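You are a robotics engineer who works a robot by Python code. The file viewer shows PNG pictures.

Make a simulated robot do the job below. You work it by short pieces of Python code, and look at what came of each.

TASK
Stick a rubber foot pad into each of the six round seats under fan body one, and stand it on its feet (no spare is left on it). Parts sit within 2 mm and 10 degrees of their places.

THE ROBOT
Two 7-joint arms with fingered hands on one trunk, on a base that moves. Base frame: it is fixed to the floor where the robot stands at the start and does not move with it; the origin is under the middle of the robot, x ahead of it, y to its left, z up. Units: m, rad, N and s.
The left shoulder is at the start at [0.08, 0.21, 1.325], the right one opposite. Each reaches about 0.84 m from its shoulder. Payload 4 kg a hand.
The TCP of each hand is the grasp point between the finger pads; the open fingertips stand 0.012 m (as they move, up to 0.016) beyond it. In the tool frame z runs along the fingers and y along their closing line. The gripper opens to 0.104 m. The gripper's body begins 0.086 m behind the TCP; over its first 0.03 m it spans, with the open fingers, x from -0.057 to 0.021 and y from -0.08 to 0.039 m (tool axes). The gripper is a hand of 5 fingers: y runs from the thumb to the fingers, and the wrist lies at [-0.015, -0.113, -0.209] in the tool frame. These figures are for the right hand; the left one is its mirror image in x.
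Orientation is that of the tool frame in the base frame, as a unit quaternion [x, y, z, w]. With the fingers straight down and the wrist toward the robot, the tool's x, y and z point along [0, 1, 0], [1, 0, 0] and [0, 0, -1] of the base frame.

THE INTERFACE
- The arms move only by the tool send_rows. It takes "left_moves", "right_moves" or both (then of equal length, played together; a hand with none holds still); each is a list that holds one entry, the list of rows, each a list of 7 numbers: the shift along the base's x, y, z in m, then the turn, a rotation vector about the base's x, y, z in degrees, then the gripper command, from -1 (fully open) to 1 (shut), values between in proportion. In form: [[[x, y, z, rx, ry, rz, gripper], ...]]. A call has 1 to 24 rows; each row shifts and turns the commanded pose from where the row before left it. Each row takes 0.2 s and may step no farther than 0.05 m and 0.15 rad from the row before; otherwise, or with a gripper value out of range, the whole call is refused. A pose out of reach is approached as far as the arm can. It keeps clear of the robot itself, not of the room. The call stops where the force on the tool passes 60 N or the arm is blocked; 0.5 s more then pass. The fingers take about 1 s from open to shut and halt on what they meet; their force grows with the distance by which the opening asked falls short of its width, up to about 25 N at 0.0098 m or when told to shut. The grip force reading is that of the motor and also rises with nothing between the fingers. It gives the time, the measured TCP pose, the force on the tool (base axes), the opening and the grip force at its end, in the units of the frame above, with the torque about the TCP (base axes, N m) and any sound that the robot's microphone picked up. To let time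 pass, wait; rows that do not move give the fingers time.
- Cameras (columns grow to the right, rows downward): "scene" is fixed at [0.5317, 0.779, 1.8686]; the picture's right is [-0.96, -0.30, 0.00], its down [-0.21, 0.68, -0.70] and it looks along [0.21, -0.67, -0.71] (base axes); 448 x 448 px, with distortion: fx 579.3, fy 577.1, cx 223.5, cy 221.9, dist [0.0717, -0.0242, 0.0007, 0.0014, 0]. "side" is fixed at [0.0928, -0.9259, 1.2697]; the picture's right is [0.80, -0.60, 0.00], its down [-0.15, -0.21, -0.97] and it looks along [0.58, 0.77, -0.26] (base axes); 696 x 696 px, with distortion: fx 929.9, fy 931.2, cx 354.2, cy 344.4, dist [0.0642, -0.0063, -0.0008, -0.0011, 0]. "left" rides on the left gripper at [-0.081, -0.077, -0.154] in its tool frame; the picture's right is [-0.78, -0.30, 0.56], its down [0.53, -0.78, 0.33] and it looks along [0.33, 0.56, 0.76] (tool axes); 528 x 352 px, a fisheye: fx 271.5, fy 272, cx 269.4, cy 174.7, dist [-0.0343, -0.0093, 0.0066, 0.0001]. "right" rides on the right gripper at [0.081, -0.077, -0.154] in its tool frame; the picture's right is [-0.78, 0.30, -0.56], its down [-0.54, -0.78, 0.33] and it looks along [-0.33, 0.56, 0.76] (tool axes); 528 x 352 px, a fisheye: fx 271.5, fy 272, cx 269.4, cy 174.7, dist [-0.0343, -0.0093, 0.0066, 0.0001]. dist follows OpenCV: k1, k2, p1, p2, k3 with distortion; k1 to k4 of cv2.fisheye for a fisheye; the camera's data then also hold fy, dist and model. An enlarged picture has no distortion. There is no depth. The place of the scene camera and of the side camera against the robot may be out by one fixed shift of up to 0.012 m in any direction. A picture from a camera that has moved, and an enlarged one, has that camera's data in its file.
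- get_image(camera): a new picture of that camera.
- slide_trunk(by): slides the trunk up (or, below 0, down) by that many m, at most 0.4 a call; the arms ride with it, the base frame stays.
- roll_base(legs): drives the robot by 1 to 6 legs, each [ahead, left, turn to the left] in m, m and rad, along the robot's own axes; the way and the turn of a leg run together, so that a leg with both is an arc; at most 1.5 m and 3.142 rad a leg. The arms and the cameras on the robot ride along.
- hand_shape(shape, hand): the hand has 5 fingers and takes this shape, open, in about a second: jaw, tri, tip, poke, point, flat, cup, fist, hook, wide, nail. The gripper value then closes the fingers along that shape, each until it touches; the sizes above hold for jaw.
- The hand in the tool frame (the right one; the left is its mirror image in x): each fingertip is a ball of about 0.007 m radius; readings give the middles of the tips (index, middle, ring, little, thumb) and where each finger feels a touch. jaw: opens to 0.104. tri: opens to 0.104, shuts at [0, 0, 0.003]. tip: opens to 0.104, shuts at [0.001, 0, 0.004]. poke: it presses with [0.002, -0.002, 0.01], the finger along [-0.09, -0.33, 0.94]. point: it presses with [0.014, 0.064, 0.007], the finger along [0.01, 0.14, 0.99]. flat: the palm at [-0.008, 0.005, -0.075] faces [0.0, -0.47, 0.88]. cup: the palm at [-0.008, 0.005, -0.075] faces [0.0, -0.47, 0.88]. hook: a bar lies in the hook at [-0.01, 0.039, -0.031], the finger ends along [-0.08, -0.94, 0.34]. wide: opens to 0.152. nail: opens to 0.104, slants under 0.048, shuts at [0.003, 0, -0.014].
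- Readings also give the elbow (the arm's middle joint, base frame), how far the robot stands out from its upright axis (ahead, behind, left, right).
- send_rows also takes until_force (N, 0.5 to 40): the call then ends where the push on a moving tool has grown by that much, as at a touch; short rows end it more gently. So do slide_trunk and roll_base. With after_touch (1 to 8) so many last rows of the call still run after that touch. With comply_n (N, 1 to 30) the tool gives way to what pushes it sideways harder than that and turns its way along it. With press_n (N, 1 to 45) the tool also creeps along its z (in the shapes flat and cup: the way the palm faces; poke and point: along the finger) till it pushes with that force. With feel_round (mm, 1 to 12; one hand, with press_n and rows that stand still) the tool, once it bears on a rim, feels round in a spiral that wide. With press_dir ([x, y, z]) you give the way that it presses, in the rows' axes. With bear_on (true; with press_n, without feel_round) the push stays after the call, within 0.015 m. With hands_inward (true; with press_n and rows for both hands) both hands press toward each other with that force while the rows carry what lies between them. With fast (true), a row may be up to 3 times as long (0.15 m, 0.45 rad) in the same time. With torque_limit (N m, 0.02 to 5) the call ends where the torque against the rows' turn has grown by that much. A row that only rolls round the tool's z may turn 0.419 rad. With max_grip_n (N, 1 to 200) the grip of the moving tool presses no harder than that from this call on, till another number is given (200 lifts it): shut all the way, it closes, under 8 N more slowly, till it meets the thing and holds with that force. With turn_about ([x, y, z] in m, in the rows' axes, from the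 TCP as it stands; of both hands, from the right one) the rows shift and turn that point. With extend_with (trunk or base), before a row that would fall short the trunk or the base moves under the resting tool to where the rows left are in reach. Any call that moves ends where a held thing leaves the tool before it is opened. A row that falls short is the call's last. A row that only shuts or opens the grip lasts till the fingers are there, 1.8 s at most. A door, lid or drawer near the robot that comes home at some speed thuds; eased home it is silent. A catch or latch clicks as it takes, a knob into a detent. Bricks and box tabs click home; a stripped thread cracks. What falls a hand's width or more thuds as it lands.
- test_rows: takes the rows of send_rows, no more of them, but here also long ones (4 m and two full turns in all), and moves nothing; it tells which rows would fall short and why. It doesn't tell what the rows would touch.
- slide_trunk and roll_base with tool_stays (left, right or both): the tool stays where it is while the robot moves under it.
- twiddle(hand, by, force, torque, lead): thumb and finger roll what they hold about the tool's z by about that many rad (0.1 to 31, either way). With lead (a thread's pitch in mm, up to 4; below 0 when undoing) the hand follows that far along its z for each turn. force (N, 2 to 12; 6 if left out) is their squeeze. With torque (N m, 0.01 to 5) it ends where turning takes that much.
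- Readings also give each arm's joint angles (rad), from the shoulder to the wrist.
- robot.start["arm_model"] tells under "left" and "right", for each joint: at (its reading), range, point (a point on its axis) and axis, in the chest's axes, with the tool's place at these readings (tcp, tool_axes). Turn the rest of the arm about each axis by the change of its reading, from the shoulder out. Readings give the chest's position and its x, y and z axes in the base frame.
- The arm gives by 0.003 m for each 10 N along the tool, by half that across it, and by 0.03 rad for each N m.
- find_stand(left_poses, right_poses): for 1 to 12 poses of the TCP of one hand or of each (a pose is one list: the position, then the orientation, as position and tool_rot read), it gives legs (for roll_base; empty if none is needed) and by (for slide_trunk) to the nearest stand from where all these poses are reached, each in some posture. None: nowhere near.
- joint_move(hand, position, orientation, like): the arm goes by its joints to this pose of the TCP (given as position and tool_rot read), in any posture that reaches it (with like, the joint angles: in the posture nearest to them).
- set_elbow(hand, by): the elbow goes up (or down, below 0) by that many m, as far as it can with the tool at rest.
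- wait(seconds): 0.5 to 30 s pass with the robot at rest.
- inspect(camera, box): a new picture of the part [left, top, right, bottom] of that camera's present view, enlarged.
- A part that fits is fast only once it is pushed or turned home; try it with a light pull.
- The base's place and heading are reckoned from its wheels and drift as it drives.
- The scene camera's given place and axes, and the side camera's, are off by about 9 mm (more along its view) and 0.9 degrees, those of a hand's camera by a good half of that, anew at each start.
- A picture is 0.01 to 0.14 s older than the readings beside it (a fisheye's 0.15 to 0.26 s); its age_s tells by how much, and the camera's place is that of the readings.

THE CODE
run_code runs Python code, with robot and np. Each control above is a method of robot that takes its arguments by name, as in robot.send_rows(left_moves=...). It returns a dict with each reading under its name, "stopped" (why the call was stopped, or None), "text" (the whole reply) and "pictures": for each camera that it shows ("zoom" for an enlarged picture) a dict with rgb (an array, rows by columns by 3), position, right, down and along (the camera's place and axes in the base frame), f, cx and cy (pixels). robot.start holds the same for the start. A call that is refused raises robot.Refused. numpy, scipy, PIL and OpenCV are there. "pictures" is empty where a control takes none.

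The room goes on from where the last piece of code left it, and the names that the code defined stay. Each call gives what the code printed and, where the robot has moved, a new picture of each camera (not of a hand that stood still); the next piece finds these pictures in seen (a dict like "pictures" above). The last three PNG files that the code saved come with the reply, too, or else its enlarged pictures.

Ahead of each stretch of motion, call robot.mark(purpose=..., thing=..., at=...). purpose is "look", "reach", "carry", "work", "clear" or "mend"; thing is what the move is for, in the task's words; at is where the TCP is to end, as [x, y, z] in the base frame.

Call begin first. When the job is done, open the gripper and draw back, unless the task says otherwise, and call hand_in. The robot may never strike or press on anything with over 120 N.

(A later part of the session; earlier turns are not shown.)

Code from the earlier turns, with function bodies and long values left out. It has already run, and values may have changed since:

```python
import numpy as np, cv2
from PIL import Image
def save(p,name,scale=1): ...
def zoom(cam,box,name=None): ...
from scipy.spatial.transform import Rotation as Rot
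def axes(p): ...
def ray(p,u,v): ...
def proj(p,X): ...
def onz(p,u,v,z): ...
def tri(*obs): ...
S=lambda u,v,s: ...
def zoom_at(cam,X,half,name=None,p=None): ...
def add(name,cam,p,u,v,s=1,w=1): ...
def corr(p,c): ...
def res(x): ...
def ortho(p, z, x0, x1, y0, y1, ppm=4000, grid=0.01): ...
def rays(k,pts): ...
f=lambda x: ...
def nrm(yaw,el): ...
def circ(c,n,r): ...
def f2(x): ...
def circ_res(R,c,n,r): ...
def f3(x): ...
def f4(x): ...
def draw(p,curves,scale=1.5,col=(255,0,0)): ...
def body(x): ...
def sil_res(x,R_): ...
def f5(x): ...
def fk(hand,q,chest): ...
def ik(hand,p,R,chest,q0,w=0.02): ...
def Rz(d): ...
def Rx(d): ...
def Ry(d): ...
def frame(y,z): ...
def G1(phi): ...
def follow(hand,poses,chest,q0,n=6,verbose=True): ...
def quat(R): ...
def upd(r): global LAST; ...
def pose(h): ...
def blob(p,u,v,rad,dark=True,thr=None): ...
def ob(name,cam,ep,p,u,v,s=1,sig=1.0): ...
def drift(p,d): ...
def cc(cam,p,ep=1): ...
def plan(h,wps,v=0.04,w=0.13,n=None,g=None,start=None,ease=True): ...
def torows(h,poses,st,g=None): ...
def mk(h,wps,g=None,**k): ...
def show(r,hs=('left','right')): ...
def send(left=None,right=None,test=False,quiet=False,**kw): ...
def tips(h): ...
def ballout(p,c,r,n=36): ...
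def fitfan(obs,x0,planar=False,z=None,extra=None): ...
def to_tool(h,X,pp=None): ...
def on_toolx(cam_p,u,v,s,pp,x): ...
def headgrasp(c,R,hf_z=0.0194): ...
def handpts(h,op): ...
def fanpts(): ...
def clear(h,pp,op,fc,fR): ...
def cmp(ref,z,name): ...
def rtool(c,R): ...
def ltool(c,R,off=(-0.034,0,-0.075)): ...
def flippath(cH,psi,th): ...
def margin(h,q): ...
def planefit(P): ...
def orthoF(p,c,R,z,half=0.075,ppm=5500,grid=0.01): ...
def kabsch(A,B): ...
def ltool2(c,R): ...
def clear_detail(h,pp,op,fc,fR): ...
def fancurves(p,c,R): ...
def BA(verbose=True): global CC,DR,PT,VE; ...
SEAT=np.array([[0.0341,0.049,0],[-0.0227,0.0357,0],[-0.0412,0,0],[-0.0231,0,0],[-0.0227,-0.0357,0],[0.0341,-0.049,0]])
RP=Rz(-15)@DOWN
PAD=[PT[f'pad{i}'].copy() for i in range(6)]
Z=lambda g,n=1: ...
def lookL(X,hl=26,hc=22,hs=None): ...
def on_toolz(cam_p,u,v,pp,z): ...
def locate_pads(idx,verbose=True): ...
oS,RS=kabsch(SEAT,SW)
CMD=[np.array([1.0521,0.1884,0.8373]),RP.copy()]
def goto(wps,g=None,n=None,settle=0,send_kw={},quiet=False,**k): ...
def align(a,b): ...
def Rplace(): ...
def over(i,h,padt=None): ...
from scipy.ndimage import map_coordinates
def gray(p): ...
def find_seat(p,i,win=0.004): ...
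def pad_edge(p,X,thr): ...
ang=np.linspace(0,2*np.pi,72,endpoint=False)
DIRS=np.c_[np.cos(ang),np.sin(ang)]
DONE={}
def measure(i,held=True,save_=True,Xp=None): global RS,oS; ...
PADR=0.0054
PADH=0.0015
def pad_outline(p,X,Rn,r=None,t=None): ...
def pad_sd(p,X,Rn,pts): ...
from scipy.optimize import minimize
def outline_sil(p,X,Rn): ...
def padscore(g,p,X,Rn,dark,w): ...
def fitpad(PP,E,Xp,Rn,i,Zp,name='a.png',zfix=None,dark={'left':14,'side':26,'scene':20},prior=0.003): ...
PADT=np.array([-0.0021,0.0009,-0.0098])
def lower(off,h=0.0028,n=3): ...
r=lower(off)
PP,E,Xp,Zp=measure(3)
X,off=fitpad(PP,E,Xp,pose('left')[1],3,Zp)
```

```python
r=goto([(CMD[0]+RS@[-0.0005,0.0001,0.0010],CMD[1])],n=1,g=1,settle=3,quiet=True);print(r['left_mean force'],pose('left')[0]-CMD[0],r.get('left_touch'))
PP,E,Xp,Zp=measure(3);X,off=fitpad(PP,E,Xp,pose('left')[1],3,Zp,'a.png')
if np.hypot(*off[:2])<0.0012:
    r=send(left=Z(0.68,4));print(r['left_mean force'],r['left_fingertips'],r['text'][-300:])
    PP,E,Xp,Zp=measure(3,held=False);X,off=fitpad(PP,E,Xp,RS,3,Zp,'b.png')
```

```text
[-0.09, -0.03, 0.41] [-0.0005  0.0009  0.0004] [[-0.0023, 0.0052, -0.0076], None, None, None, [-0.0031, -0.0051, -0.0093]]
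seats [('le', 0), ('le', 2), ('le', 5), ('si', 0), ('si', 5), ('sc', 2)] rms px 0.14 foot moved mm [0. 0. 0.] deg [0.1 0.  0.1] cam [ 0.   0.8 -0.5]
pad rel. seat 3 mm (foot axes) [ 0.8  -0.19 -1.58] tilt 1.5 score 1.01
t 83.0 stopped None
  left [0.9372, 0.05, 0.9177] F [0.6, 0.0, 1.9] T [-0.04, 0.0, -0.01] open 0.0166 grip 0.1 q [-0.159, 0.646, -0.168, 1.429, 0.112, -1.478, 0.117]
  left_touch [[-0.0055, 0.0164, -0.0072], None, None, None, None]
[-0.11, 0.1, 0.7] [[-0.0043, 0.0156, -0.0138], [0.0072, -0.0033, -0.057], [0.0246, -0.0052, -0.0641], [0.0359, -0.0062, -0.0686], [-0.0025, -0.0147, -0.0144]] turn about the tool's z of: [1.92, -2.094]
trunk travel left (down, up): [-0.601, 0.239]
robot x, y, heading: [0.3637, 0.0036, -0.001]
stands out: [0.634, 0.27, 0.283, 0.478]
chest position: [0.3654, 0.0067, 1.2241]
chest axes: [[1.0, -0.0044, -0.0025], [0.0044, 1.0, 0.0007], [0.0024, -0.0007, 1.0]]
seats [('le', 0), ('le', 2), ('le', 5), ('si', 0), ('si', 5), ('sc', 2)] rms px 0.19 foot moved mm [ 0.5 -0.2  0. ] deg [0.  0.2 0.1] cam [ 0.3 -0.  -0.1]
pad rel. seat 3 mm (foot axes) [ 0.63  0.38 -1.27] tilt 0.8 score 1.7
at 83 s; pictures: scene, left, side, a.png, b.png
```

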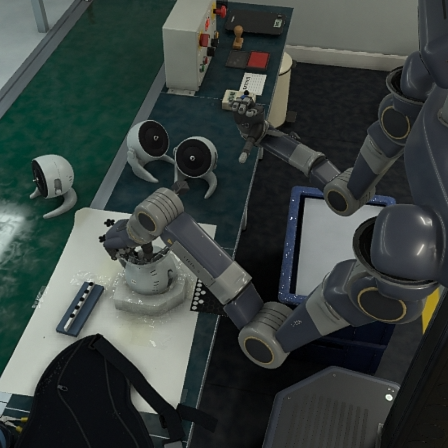

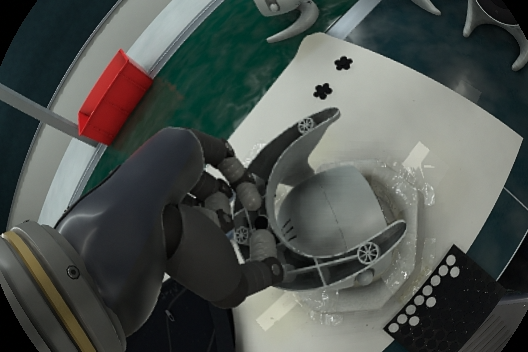

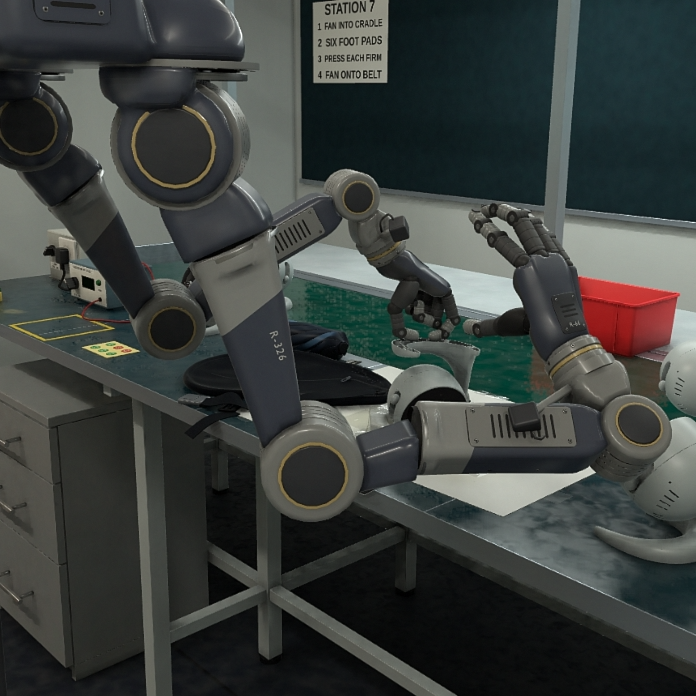

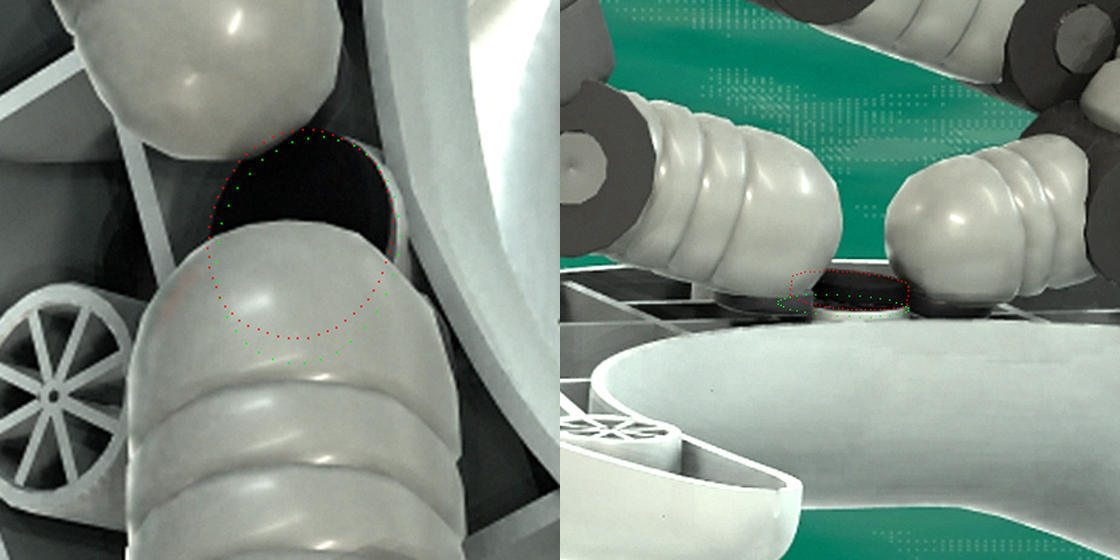

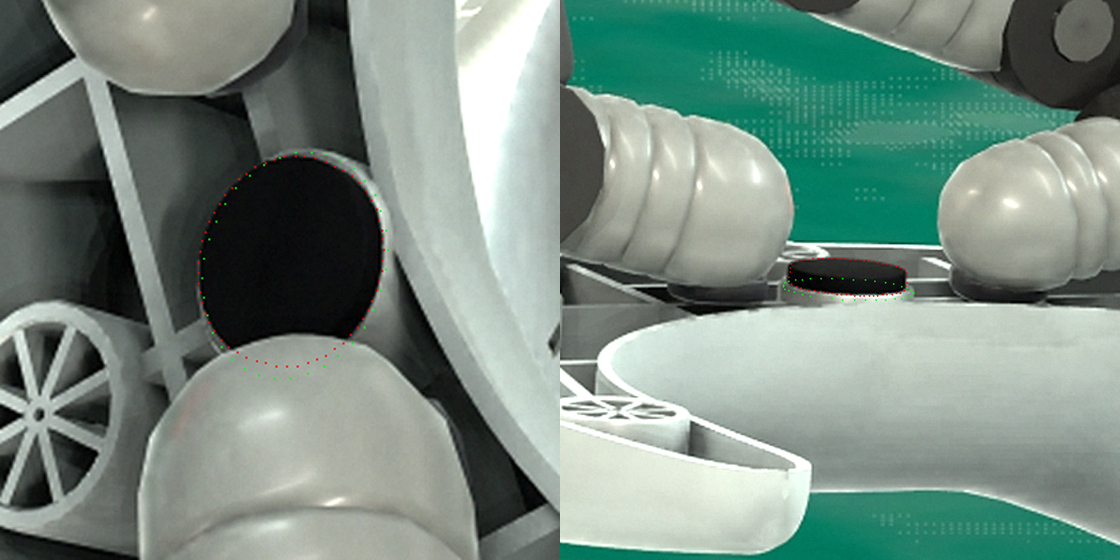

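```python
robot.mark(purpose='work',thing='rubber foot pad',at=list(oS+RS@SEAT[3]))
up=-RS[:,2]
r=goto([(CMD[0]+up*0.007+RS@[-0.0005,0,0],CMD[1])],n=2,g=[0.68,0.68],quiet=True)
r=send(left=Z(1.0),max_grip_n=10);print(r['left_fingertips'])
def press(F,steps=8,step=0.002,g=1.0):
    d=RS[:,2]*step;r=send(left=[[*d,0,0,0,g]]*steps,until_force=F,quiet=True);print(r['stopped'])
    r=upd(robot.wait(seconds=0.6));CMD[0]=pose('left')[0];print('F',r['left_mean force'],r['left_position'],r['left_fingertips'][0],r['left_fingertips'][4],r.get('left_touch'),[r[k] for k in r if 'sound' in k]);return r
r=press(5,7)
PP,E,Xp,Zp=measure(3,held=False);X,off=fitpad(PP,E,Xp,RS,3,Zp,'b.png')
```

```text
t 85.2 stopped None
  left [0.9353, 0.0506, 0.9251] F [0.6, 0.2, 0.2] T [0.04, 0.03, -0.05] open 0.0 grip 7.9 q [-0.159, 0.656, -0.166, 1.433, 0.113, -1.496, 0.117]
[[-0.0031, 0.0048, -0.0129], [0.009, -0.004, -0.0476], [0.0257, -0.0075, -0.0555], [0.036, -0.0079, -0.0621], [-0.0029, -0.007, -0.0135]]
stopped in row 6 (left hand): the force on the tool changed by as much as was asked; the commanded pose now lies on the row's line, as far along as the tool got
F [0.18, 0.41, 0.54] [0.9362, 0.0505, 0.9194] [-0.0039, 0.0033, -0.0135] [-0.0022, -0.0071, -0.0149] None []
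seats [('le', 0), ('le', 5), ('si', 0), ('si', 4), ('si', 5), ('sc', 1), ('sc', 2)] rms px 0.23 foot moved mm [-0.3  1.1 -0. ] deg [-0.3 -0.2  0.2] cam [ 1.1 -0.8  0.2]
pad rel. seat 3 mm (foot axes) [ 0.57  0.63 -0.63] tilt 3.9 score 0.57
at 87 s; pictures: scene, left, side, b.png
```

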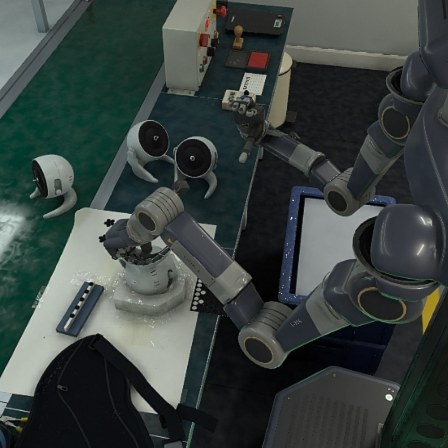

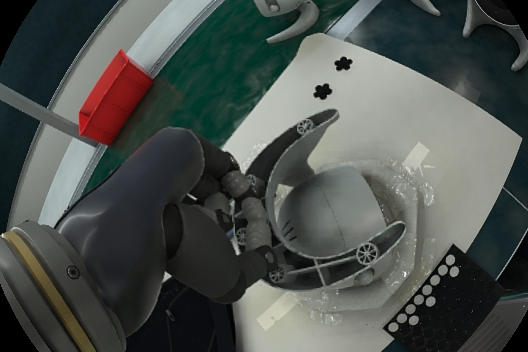

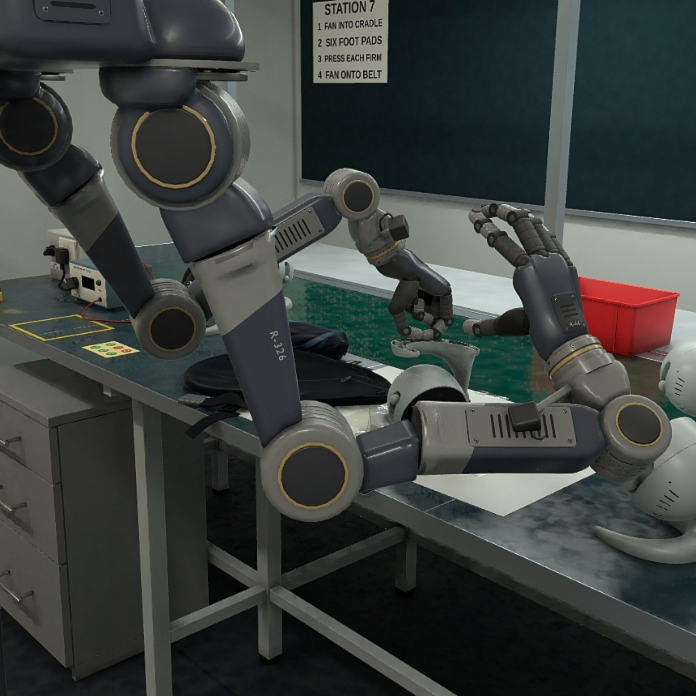

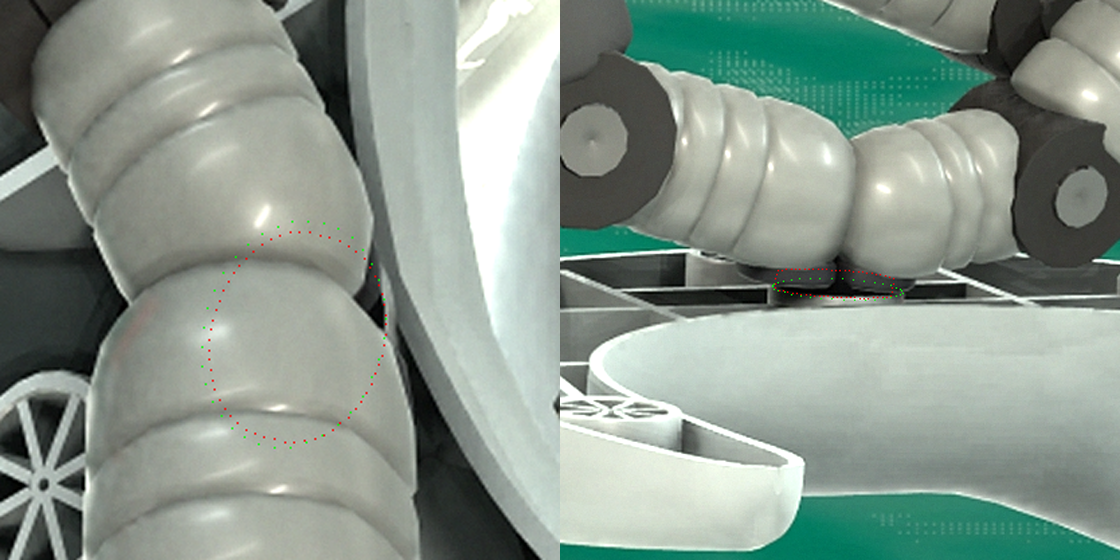

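```python
def footpose(i):
    PP,E,Xp,Zp=measure(i,held=False);return PP,E,Xp,Zp
CMD[1]=Rplace() if False else CMD[1]
r=goto([(CMD[0]+RS[:,2]*0.004,CMD[1])],n=2,g=1,settle=4,quiet=True);print(r['stopped'],'F',r['left_mean force'],r['left_position'],r['left_fingertips'][0],r['left_fingertips'][4],r.get('left_touch'),[r[k] for k in r if 'sound' in k])
PP,E,Xp,Zp=footpose(3);save(Zp['side'],'a.png',1.3)
```

```text
None F [-0.51, 1.74, 7.74] [0.9351, 0.0507, 0.9193] [-0.0048, 0.0026, -0.0148] [-0.0018, -0.0073, -0.0159] None []
seats [('le', 0), ('le', 2), ('le', 5), ('si', 0), ('si', 1), ('si', 4), ('si', 5), ('sc', 1), ('sc', 2)] rms px 0.33 foot moved mm [ 0.3  0.1 -0. ] deg [0.1 0.1 0.1] cam [ 0.4 -0.2  0. ]
at 89 s; pictures: scene, side, a.png
```

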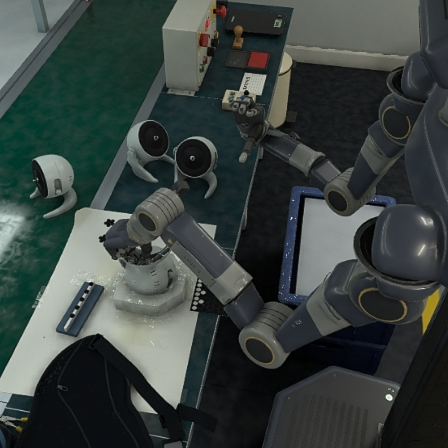

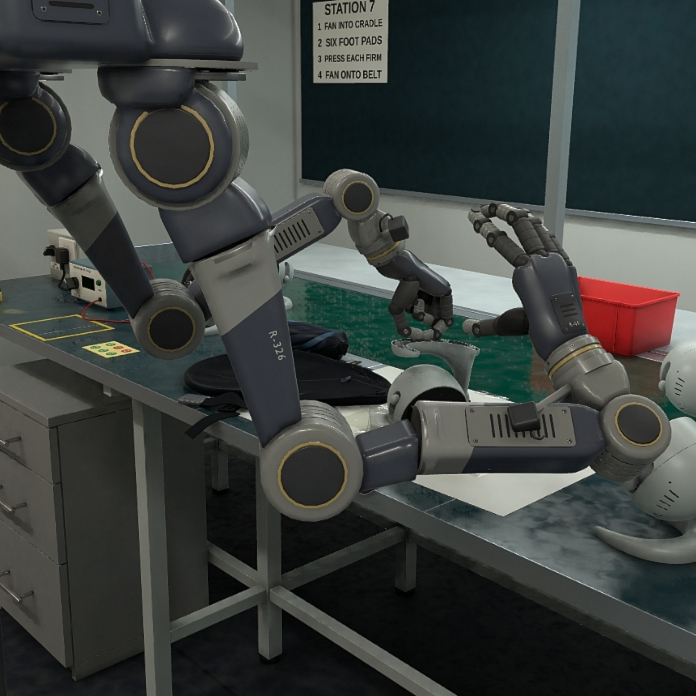

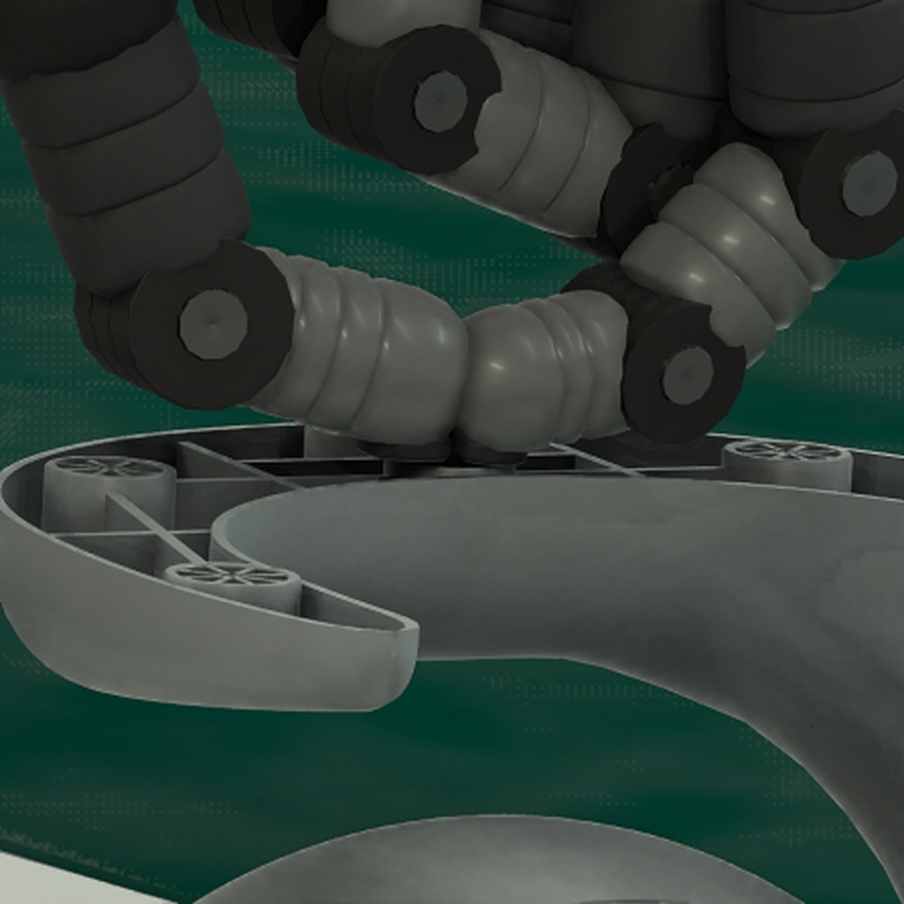

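```python
r=goto([(CMD[0]+RS[:,2]*0.004,CMD[1])],n=2,g=1,settle=5,quiet=True);print(r['stopped'],'F',r['left_mean force'],r['left_position'],r['left_fingertips'][0],r['left_fingertips'][4],r.get('left_touch'),[r[k] for k in r if 'sound' in k])
PP,E,Xp,Zp=footpose(3);save(Zp['side'],'a.png',1.3)
robot.mark(purpose='reach',thing='rubber foot pad',at=list(PAD[4]))
r=goto([(CMD[0]-RS[:,2]*0.03,CMD[1])],n=3,g=[1,1,0.58],settle=2,quiet=True)
PP,E,Xp,Zp=footpose(3);X,off=fitpad(PP,E,Xp,RS,3,Zp,'b.png')
```

```text
None F [-0.25, 3.13, 11.54] [0.9373, 0.0511, 0.9169] [-0.0048, 0.0026, -0.0148] [-0.0028, -0.0073, -0.0161] None []
seats [('le', 0), ('le', 2), ('le', 5), ('si', 0), ('si', 4), ('si', 5), ('sc', 1), ('sc', 2)] rms px 0.25 foot moved mm [-0.   0.3 -0.1] deg [-0.4 -0.1 -0.1] cam [ 0.7 -0.9 -0.3]
seats [('le', 0), ('le', 1), ('le', 4), ('le', 5), ('si', 0), ('si', 1), ('si', 4), ('si', 5), ('sc', 1), ('sc', 2)] rms px 0.35 foot moved mm [0.  0.2 0.1] deg [ 0.1 -0.   0.1] cam [ 0.7  0.2 -0.4]
pad rel. seat 3 mm (foot axes) [ 0.45  0.3  -0.93] tilt 0.2 score 1.77
at 92 s; pictures: scene, left, side, a.png, b.png
```

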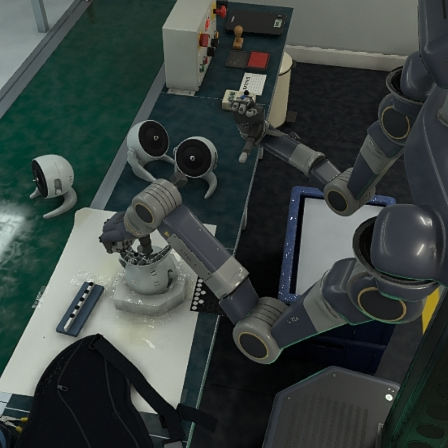

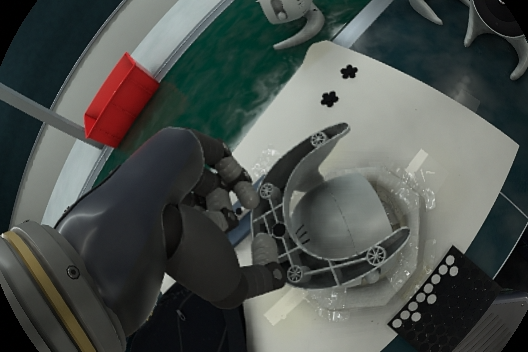

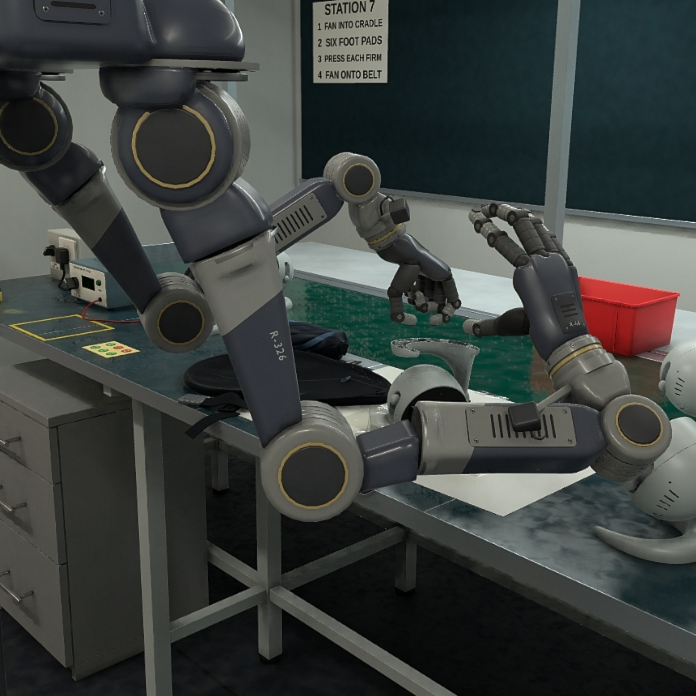

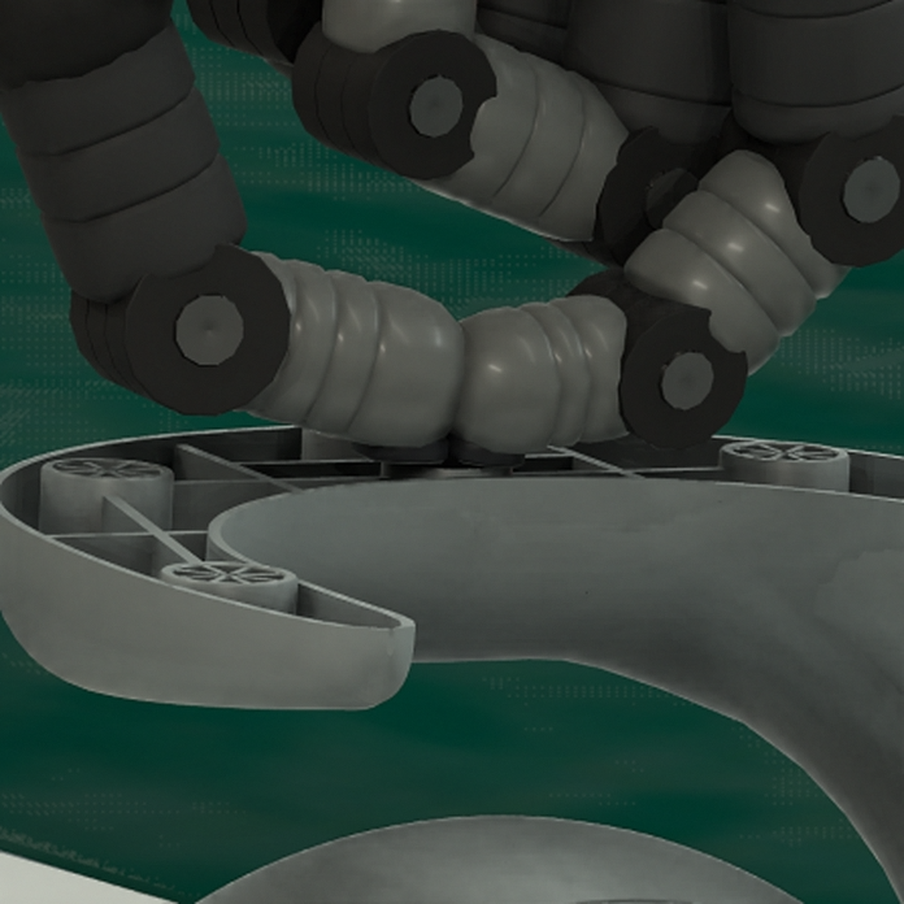

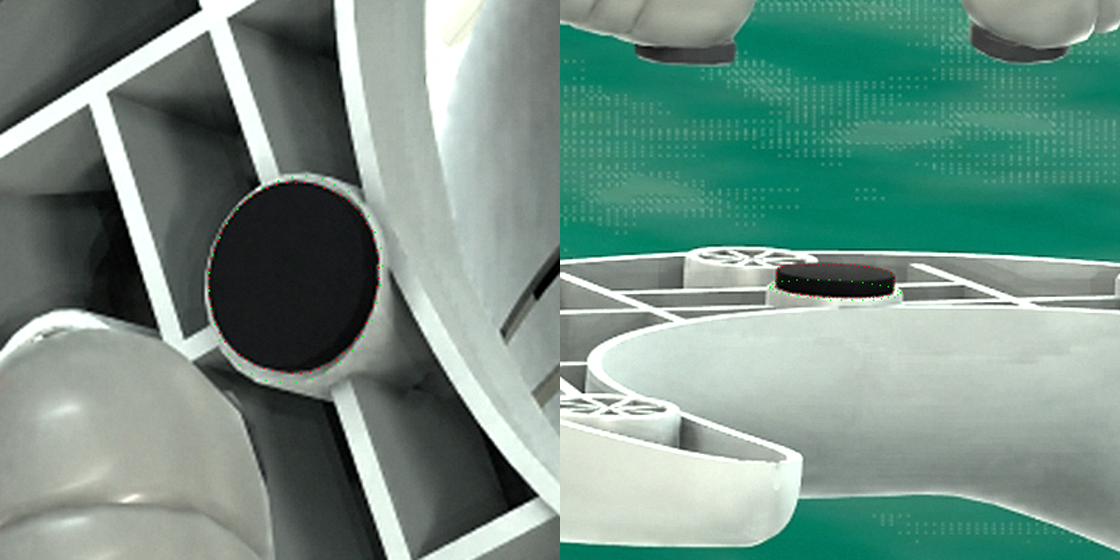

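```python
DONE[3]=off.copy()
PICKT=np.array([-0.0028,0.0005,-0.0088])
NAILPTS=np.array([[-0.002,0.012,-0.014,0.009],[-0.002,-0.012,-0.014,0.009],[-0.002,0.034,-0.019,0.009],[-0.002,-0.038,-0.02,0.011],[0,0.05,-0.04,0.01],[0,-0.045,-0.05,0.013],[0,-0.035,-0.075,0.02],[0.011,0.03,-0.034,0.009],[0.011,0.005,-0.033,0.009],[0.04,0.01,-0.045,0.012],[0.015,-0.04,-0.115,0.033],[0.015,-0.062,-0.14,0.037],[0.015,-0.09,-0.175,0.045],[-0.085,-0.084,-0.163,0.02],[-0.05,-0.075,-0.16,0.01]])
def nailclear(pp):
    F=fanpts();fc=oS+RS@np.array([0,0.003,0.0885]);A=pp[0]+NAILPTS[:,:3]@pp[1].T;B=fc+F[:,:3]@RS.T
    return (np.linalg.norm(A[:,None]-B[None],axis=2)-NAILPTS[:,3,None]-F[None,:,3]).min()
def to_pad(k,left_idx,first=None):
    robot.mark(purpose='reach',thing='rubber foot pad',at=list(PAD[k]))
    t=PAD[k]-RP@PICKT;hi=max(CMD[0][2],0.94)
    wps=(first or [])+[(np.array([1.025,max(t[1]-0.01,0.095),0.925]),RP),(t+[0,0,0.04],RP),(t,RP)]
    poses,_=plan('left',wps,start=tuple(CMD));print('clear',np.round([nailclear(q) for q in poses],3))
    n=len(poses);g=[0.58]*n
    if first: g[0]=1;g[1]=1
    r=goto(wps,g=g,settle=3,quiet=True,send_kw=dict(max_grip_n=5));print(r['stopped'],r['left_mean force'],pose('left')[0]-CMD[0])
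    d=locate_pads(left_idx);e=to_tool('left',PAD[k]+d)-PICKT;print('pad error in tool mm',np.round(e*1e3,1));return e
def pinch(e):
    rows=[]
    if np.abs(e[0])>0.0017 or abs(e[1])>0.003 or e[2]>0.0013 or e[2]<-0.002:
        goto([(CMD[0]+CMD[1]@e,CMD[1])],n=1,g=0.58,settle=1,quiet=True);print('corrected')
    r=send(left=Z(1.0),max_grip_n=5);return r
e=to_pad(4,range(5))
zl=zoom('left',[215,170,315,270],'a.png')
```

```text
clear [0.017 0.039 0.068 0.094 0.104 0.076 0.043 0.031]
None [0.28, 0.0, 0.04] [-0.0016 -0.0007 -0.0014]
pads used [0, 1, 2, 3, 4] offset [ 0.0008 -0.0001 -0.0006] res px [-0.   0.1 -0.  -0.   0.  -0.   0.2 -0.  -0.2  0. ]
pad error in tool mm [ 1.2  2.1 -0.8]
at 94 s; pictures: scene, left, side, a.png
```

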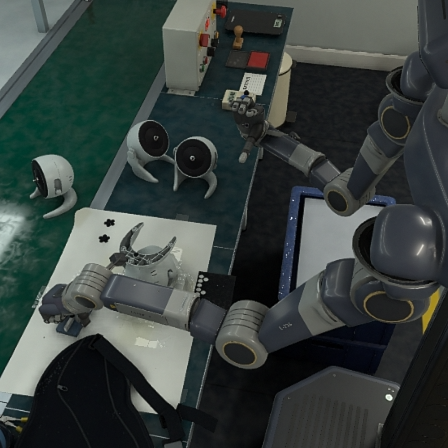

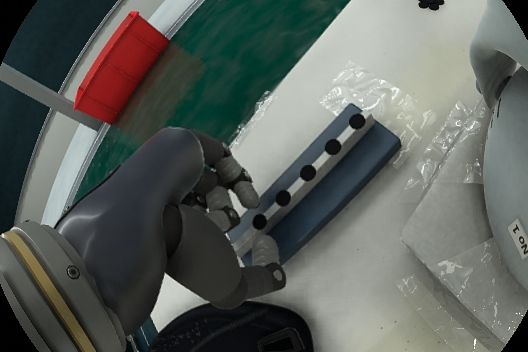

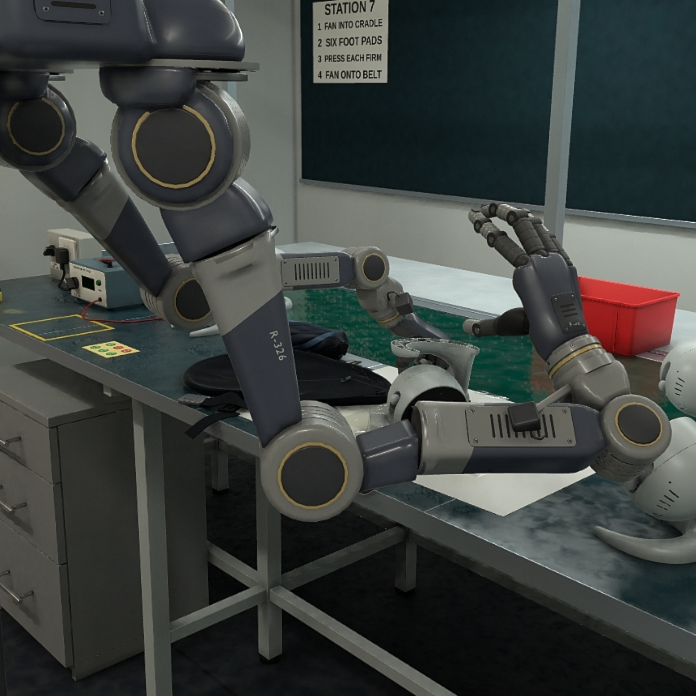

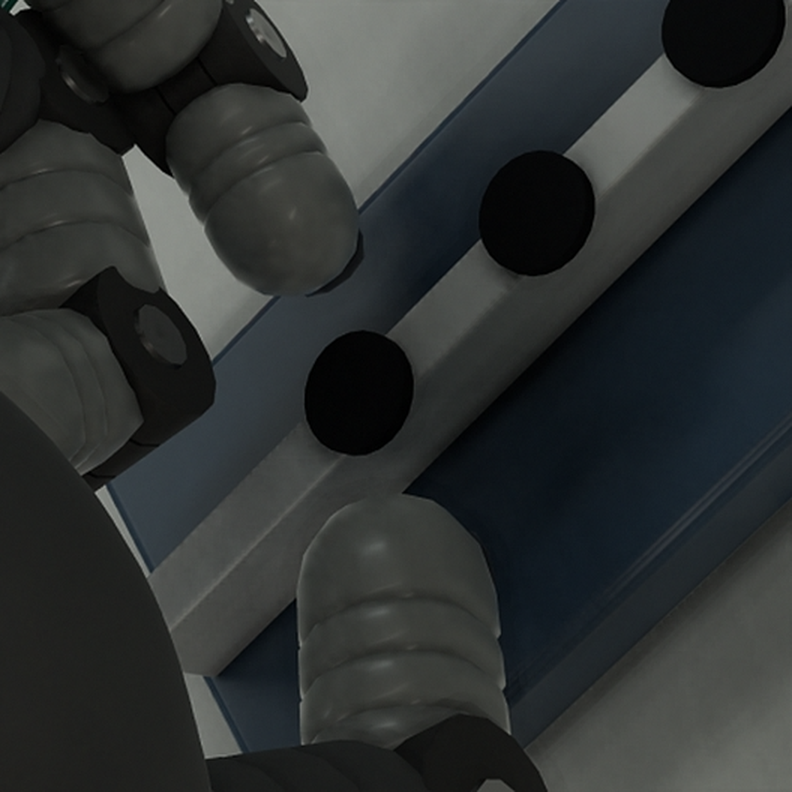

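```python
def carry(i):
    robot.mark(purpose='carry',thing='rubber foot pad',at=list(over(i,0.002)[0]))
    tp,tR=over(i,0.009);p0=CMD[0]
    pre=[(p0+[0,0,0.004],RP),(p0+[0,0,0.012],RP),(p0+[0,0,0.028],RP)]
    mid=np.array([0.5*(1.03+tp[0]),0.5*(max(p0[1],0.09)+tp[1]),0.95])
    wps=[(np.array([1.042,max(p0[1]-0.008,0.085),0.905]),RP),(mid,tR),(tp+[0.002,0.002,0.012],tR),(tp,tR)]
    poses,_=plan('left',wps,start=pre[-1]);poses=pre+poses;print('clear',np.round([nailclear(q) for q in poses],3))
    r=send(left=torows('left',poses,tuple(CMD),1)+Z(1,3),quiet=True);CMD[0],CMD[1]=tp,tR
    print(r['stopped'],r['left_opening'],r['left_grip_force'],r.get('left_touch'),pose('left')[0]-CMD[0]);return r
def held_ok(r): 
    t=r.get('left_touch');return bool(t) and t[0] is not None and t[4] is not None and 0.004<r['left_opening']<0.011
r=pinch(e)
if held_ok(r):
    r=carry(2)
    PP,E,Xp,Zp=measure(2);X,off=fitpad(PP,E,Xp,pose('left')[1],2,Zp);print(to_tool('left',X))
```

```text
t 95.5 stopped None
  left [1.0516, 0.1646, 0.7962] F [1.5, -0.3, -0.3] T [-0.01, 0.02, -0.04] open 0.0087 grip 4.8 q [0.024, 0.796, -0.093, 0.73, 0.234, -0.895, -0.278]
  left_touch [[-0.0032, 0.0063, -0.0115], None, None, None, [-0.0033, -0.0049, -0.0098]]
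clear [0.033 0.039 0.052 0.068 0.098 0.097 0.083 0.068 0.041 0.015 0.   ]
stopped in row 4 (left hand): the held thing left the tool; the commanded pose is now the measured one 0.0 4.7 None [ 0.1111  0.0938 -0.1052]
seats [('le', 4), ('si', 0), ('si', 1), ('si', 4), ('si', 5), ('sc', 0), ('sc', 1), ('sc', 2), ('sc', 5)] rms px 0.34 foot moved mm [-0.   0.1 -0. ] deg [ 0. -0. -0.] cam [-1.7  0.4 -0.9]
pad rel. seat 2 mm (foot axes) [-129.41  -87.4    79.66] tilt 5.3 score 0.01
[-0.0001  0.0012 -0.011 ]
at 97 s; pictures: scene, left, side, a.png
```

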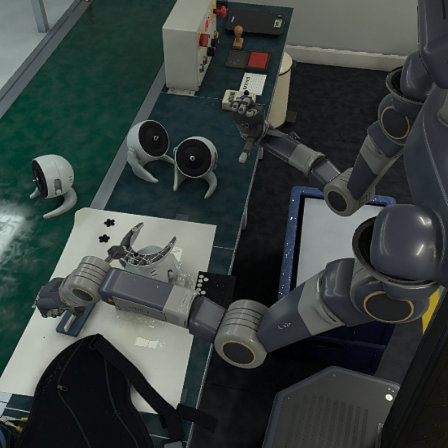

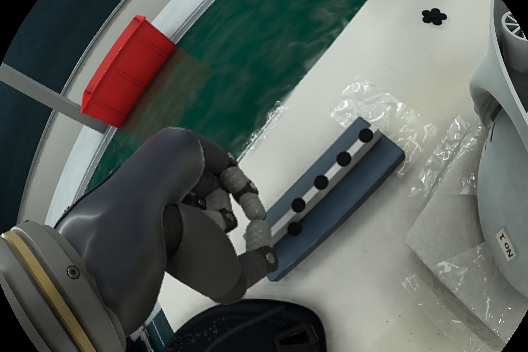

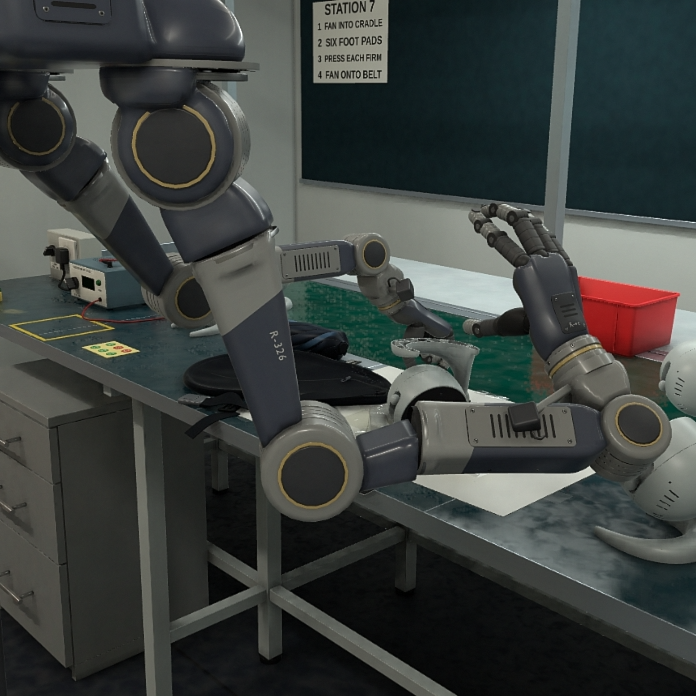

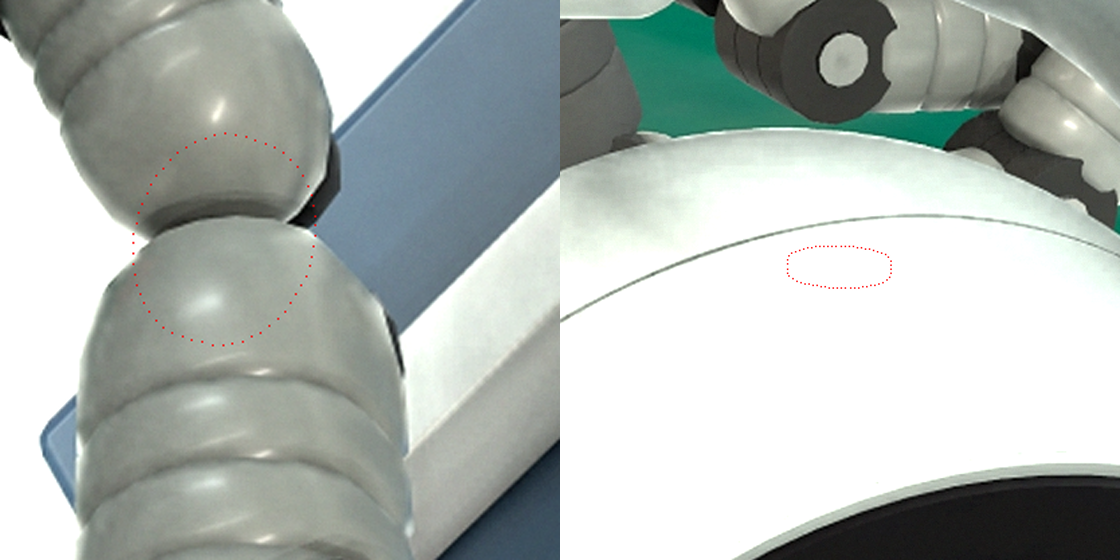

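```python
CMD[0],CMD[1]=pose('left')
r=upd(robot.wait(seconds=0.5));print(pose('left'))
zl=zoom('left',[270,185,330,245]);Image.fromarray(np.clip(zl['rgb']*2.5,0,255).astype(np.uint8)).resize((900,900)).save('a.png')
zc=zoom('scene',[55,285,115,345]);Image.fromarray(np.clip(zc['rgb']*1.6,0,255).astype(np.uint8)).resize((900,900)).save('b.png')
d=locate_pads(range(4))
```

```text
(array([1.0528, 0.1637, 0.8169]), array([[ 0.2553,  0.9668, -0.0044],
       [ 0.9669, -0.2553, -0.0009],
       [-0.0019, -0.004 , -1.    ]]))
pads used [0, 1, 2, 3] offset [ 0.0008 -0.0003  0.0004] res px [ 0.1  0.1 -0.   0.  -0.  -0.1 -0.1 -0.1]
at 97 s; pictures: scene, side, a.png, b.png
```

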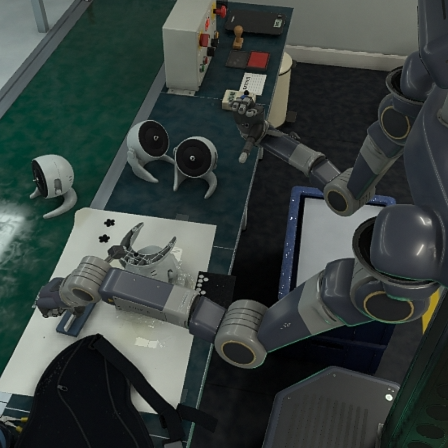

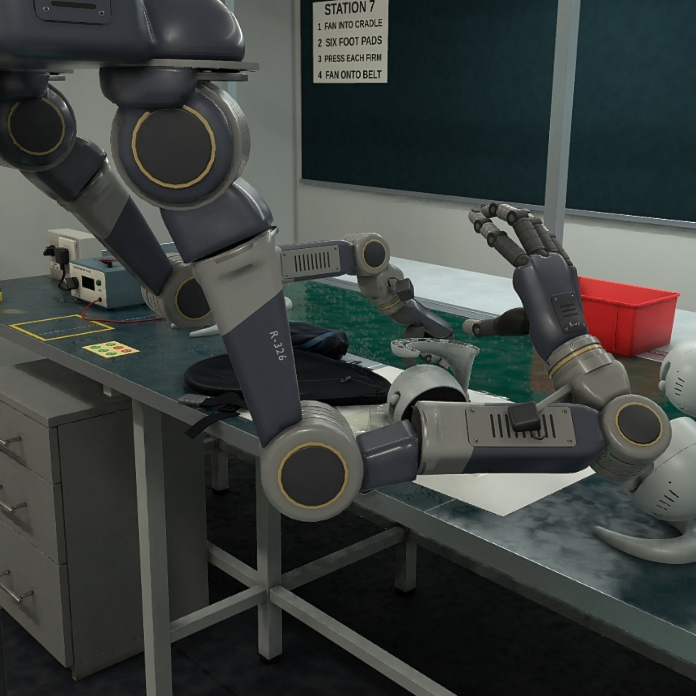

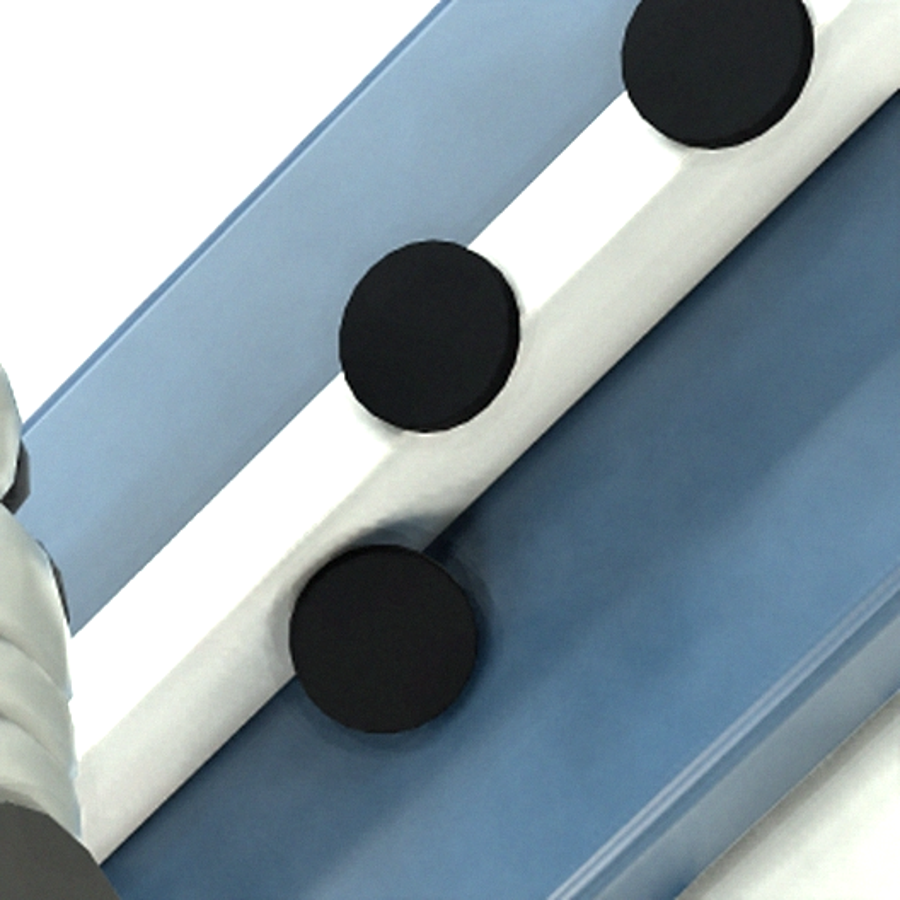

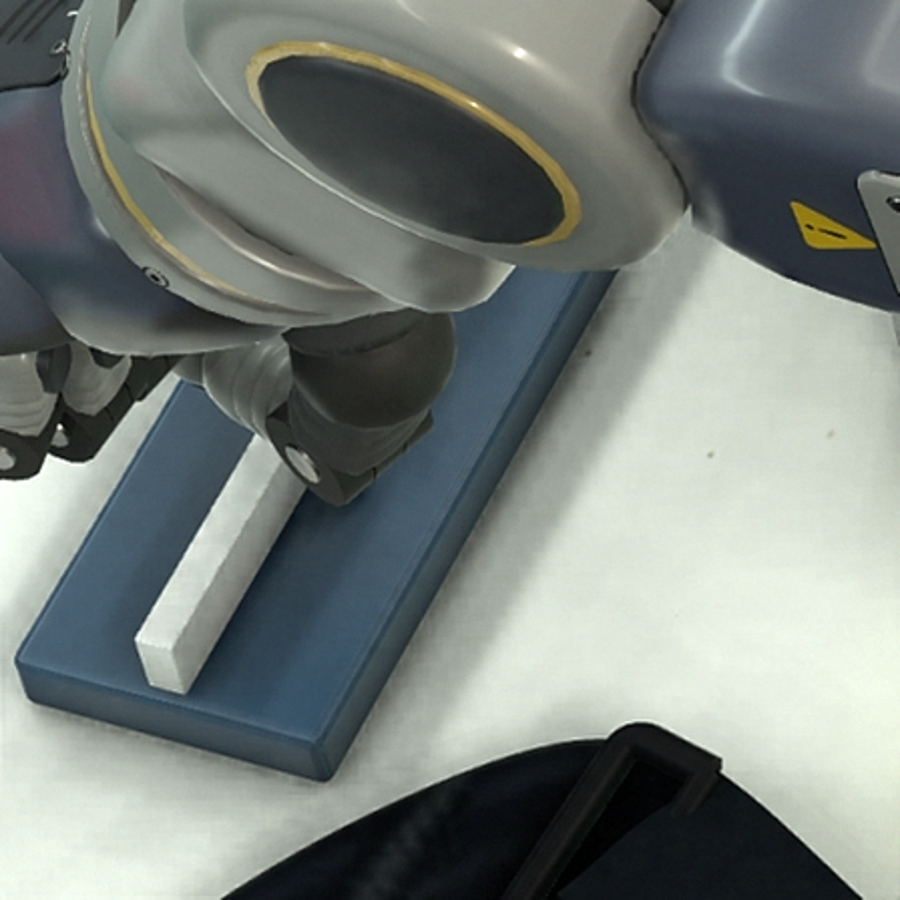

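```python
import inspect as _i
print(PAD, PICKT, PADT, CMD, DONE)
p=robot.get_image(camera='left')['pictures']['left']
from PIL import Image
Image.fromarray(p['rgb']).resize((1056,704),Image.LANCZOS).save('l.png')
```

```text
[array([1.0526, 0.0707, 0.8059]), array([1.0527, 0.0936, 0.806 ]), array([1.0527, 0.1166, 0.8061]), array([1.0528, 0.1395, 0.8061]), array([1.0528, 0.1625, 0.8062]), array([1.0529, 0.1854, 0.8063])] [-0.0028  0.0005 -0.0088] [-0.0021  0.0009 -0.0098] [array([1.0532, 0.1637, 0.817 ]), array([[ 0.2553,  0.9668, -0.0044],
       [ 0.9669, -0.2553, -0.0009],
       [-0.0019, -0.004 , -1.    ]])] {3: array([ 0.0004,  0.0003, -0.0009])}
at 97 s; pictures: l.png
```

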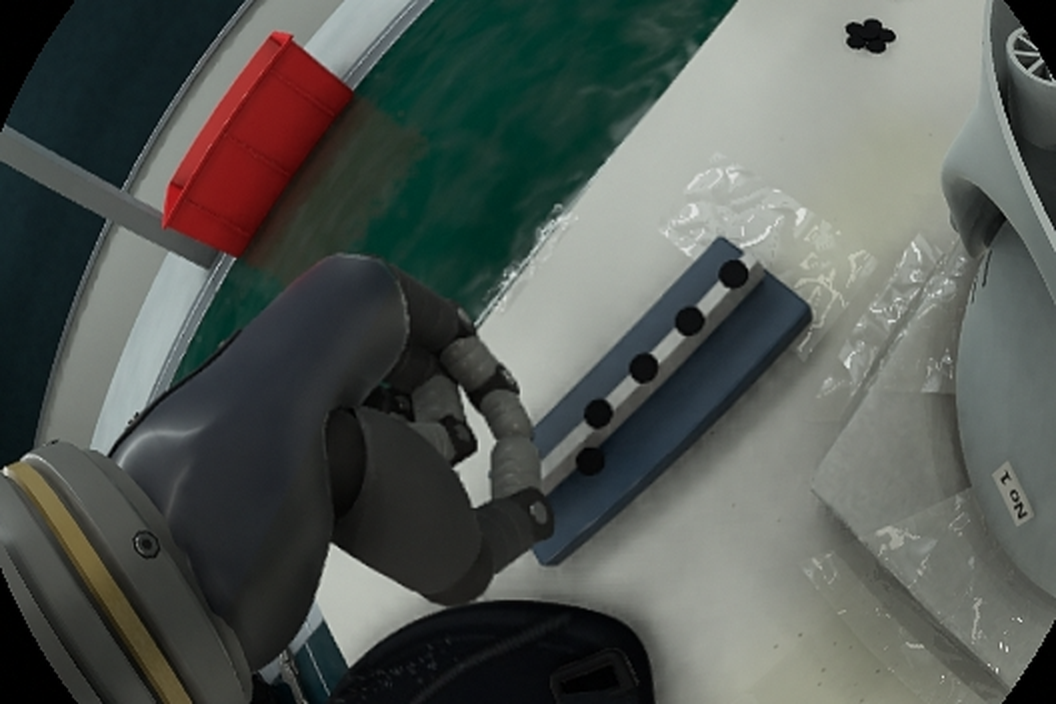

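```python
z1=zoom('left',[265,170,345,250])
im=np.clip(z1['rgb'].astype(float)*2.2,0,255).astype(np.uint8)
Image.fromarray(cv2.resize(im,(960,960),interpolation=cv2.INTER_CUBIC)).save('a.png');print(z1['rgb'].shape)
```

```text
(528, 528, 3)
at 97 s; pictures: a.png
```

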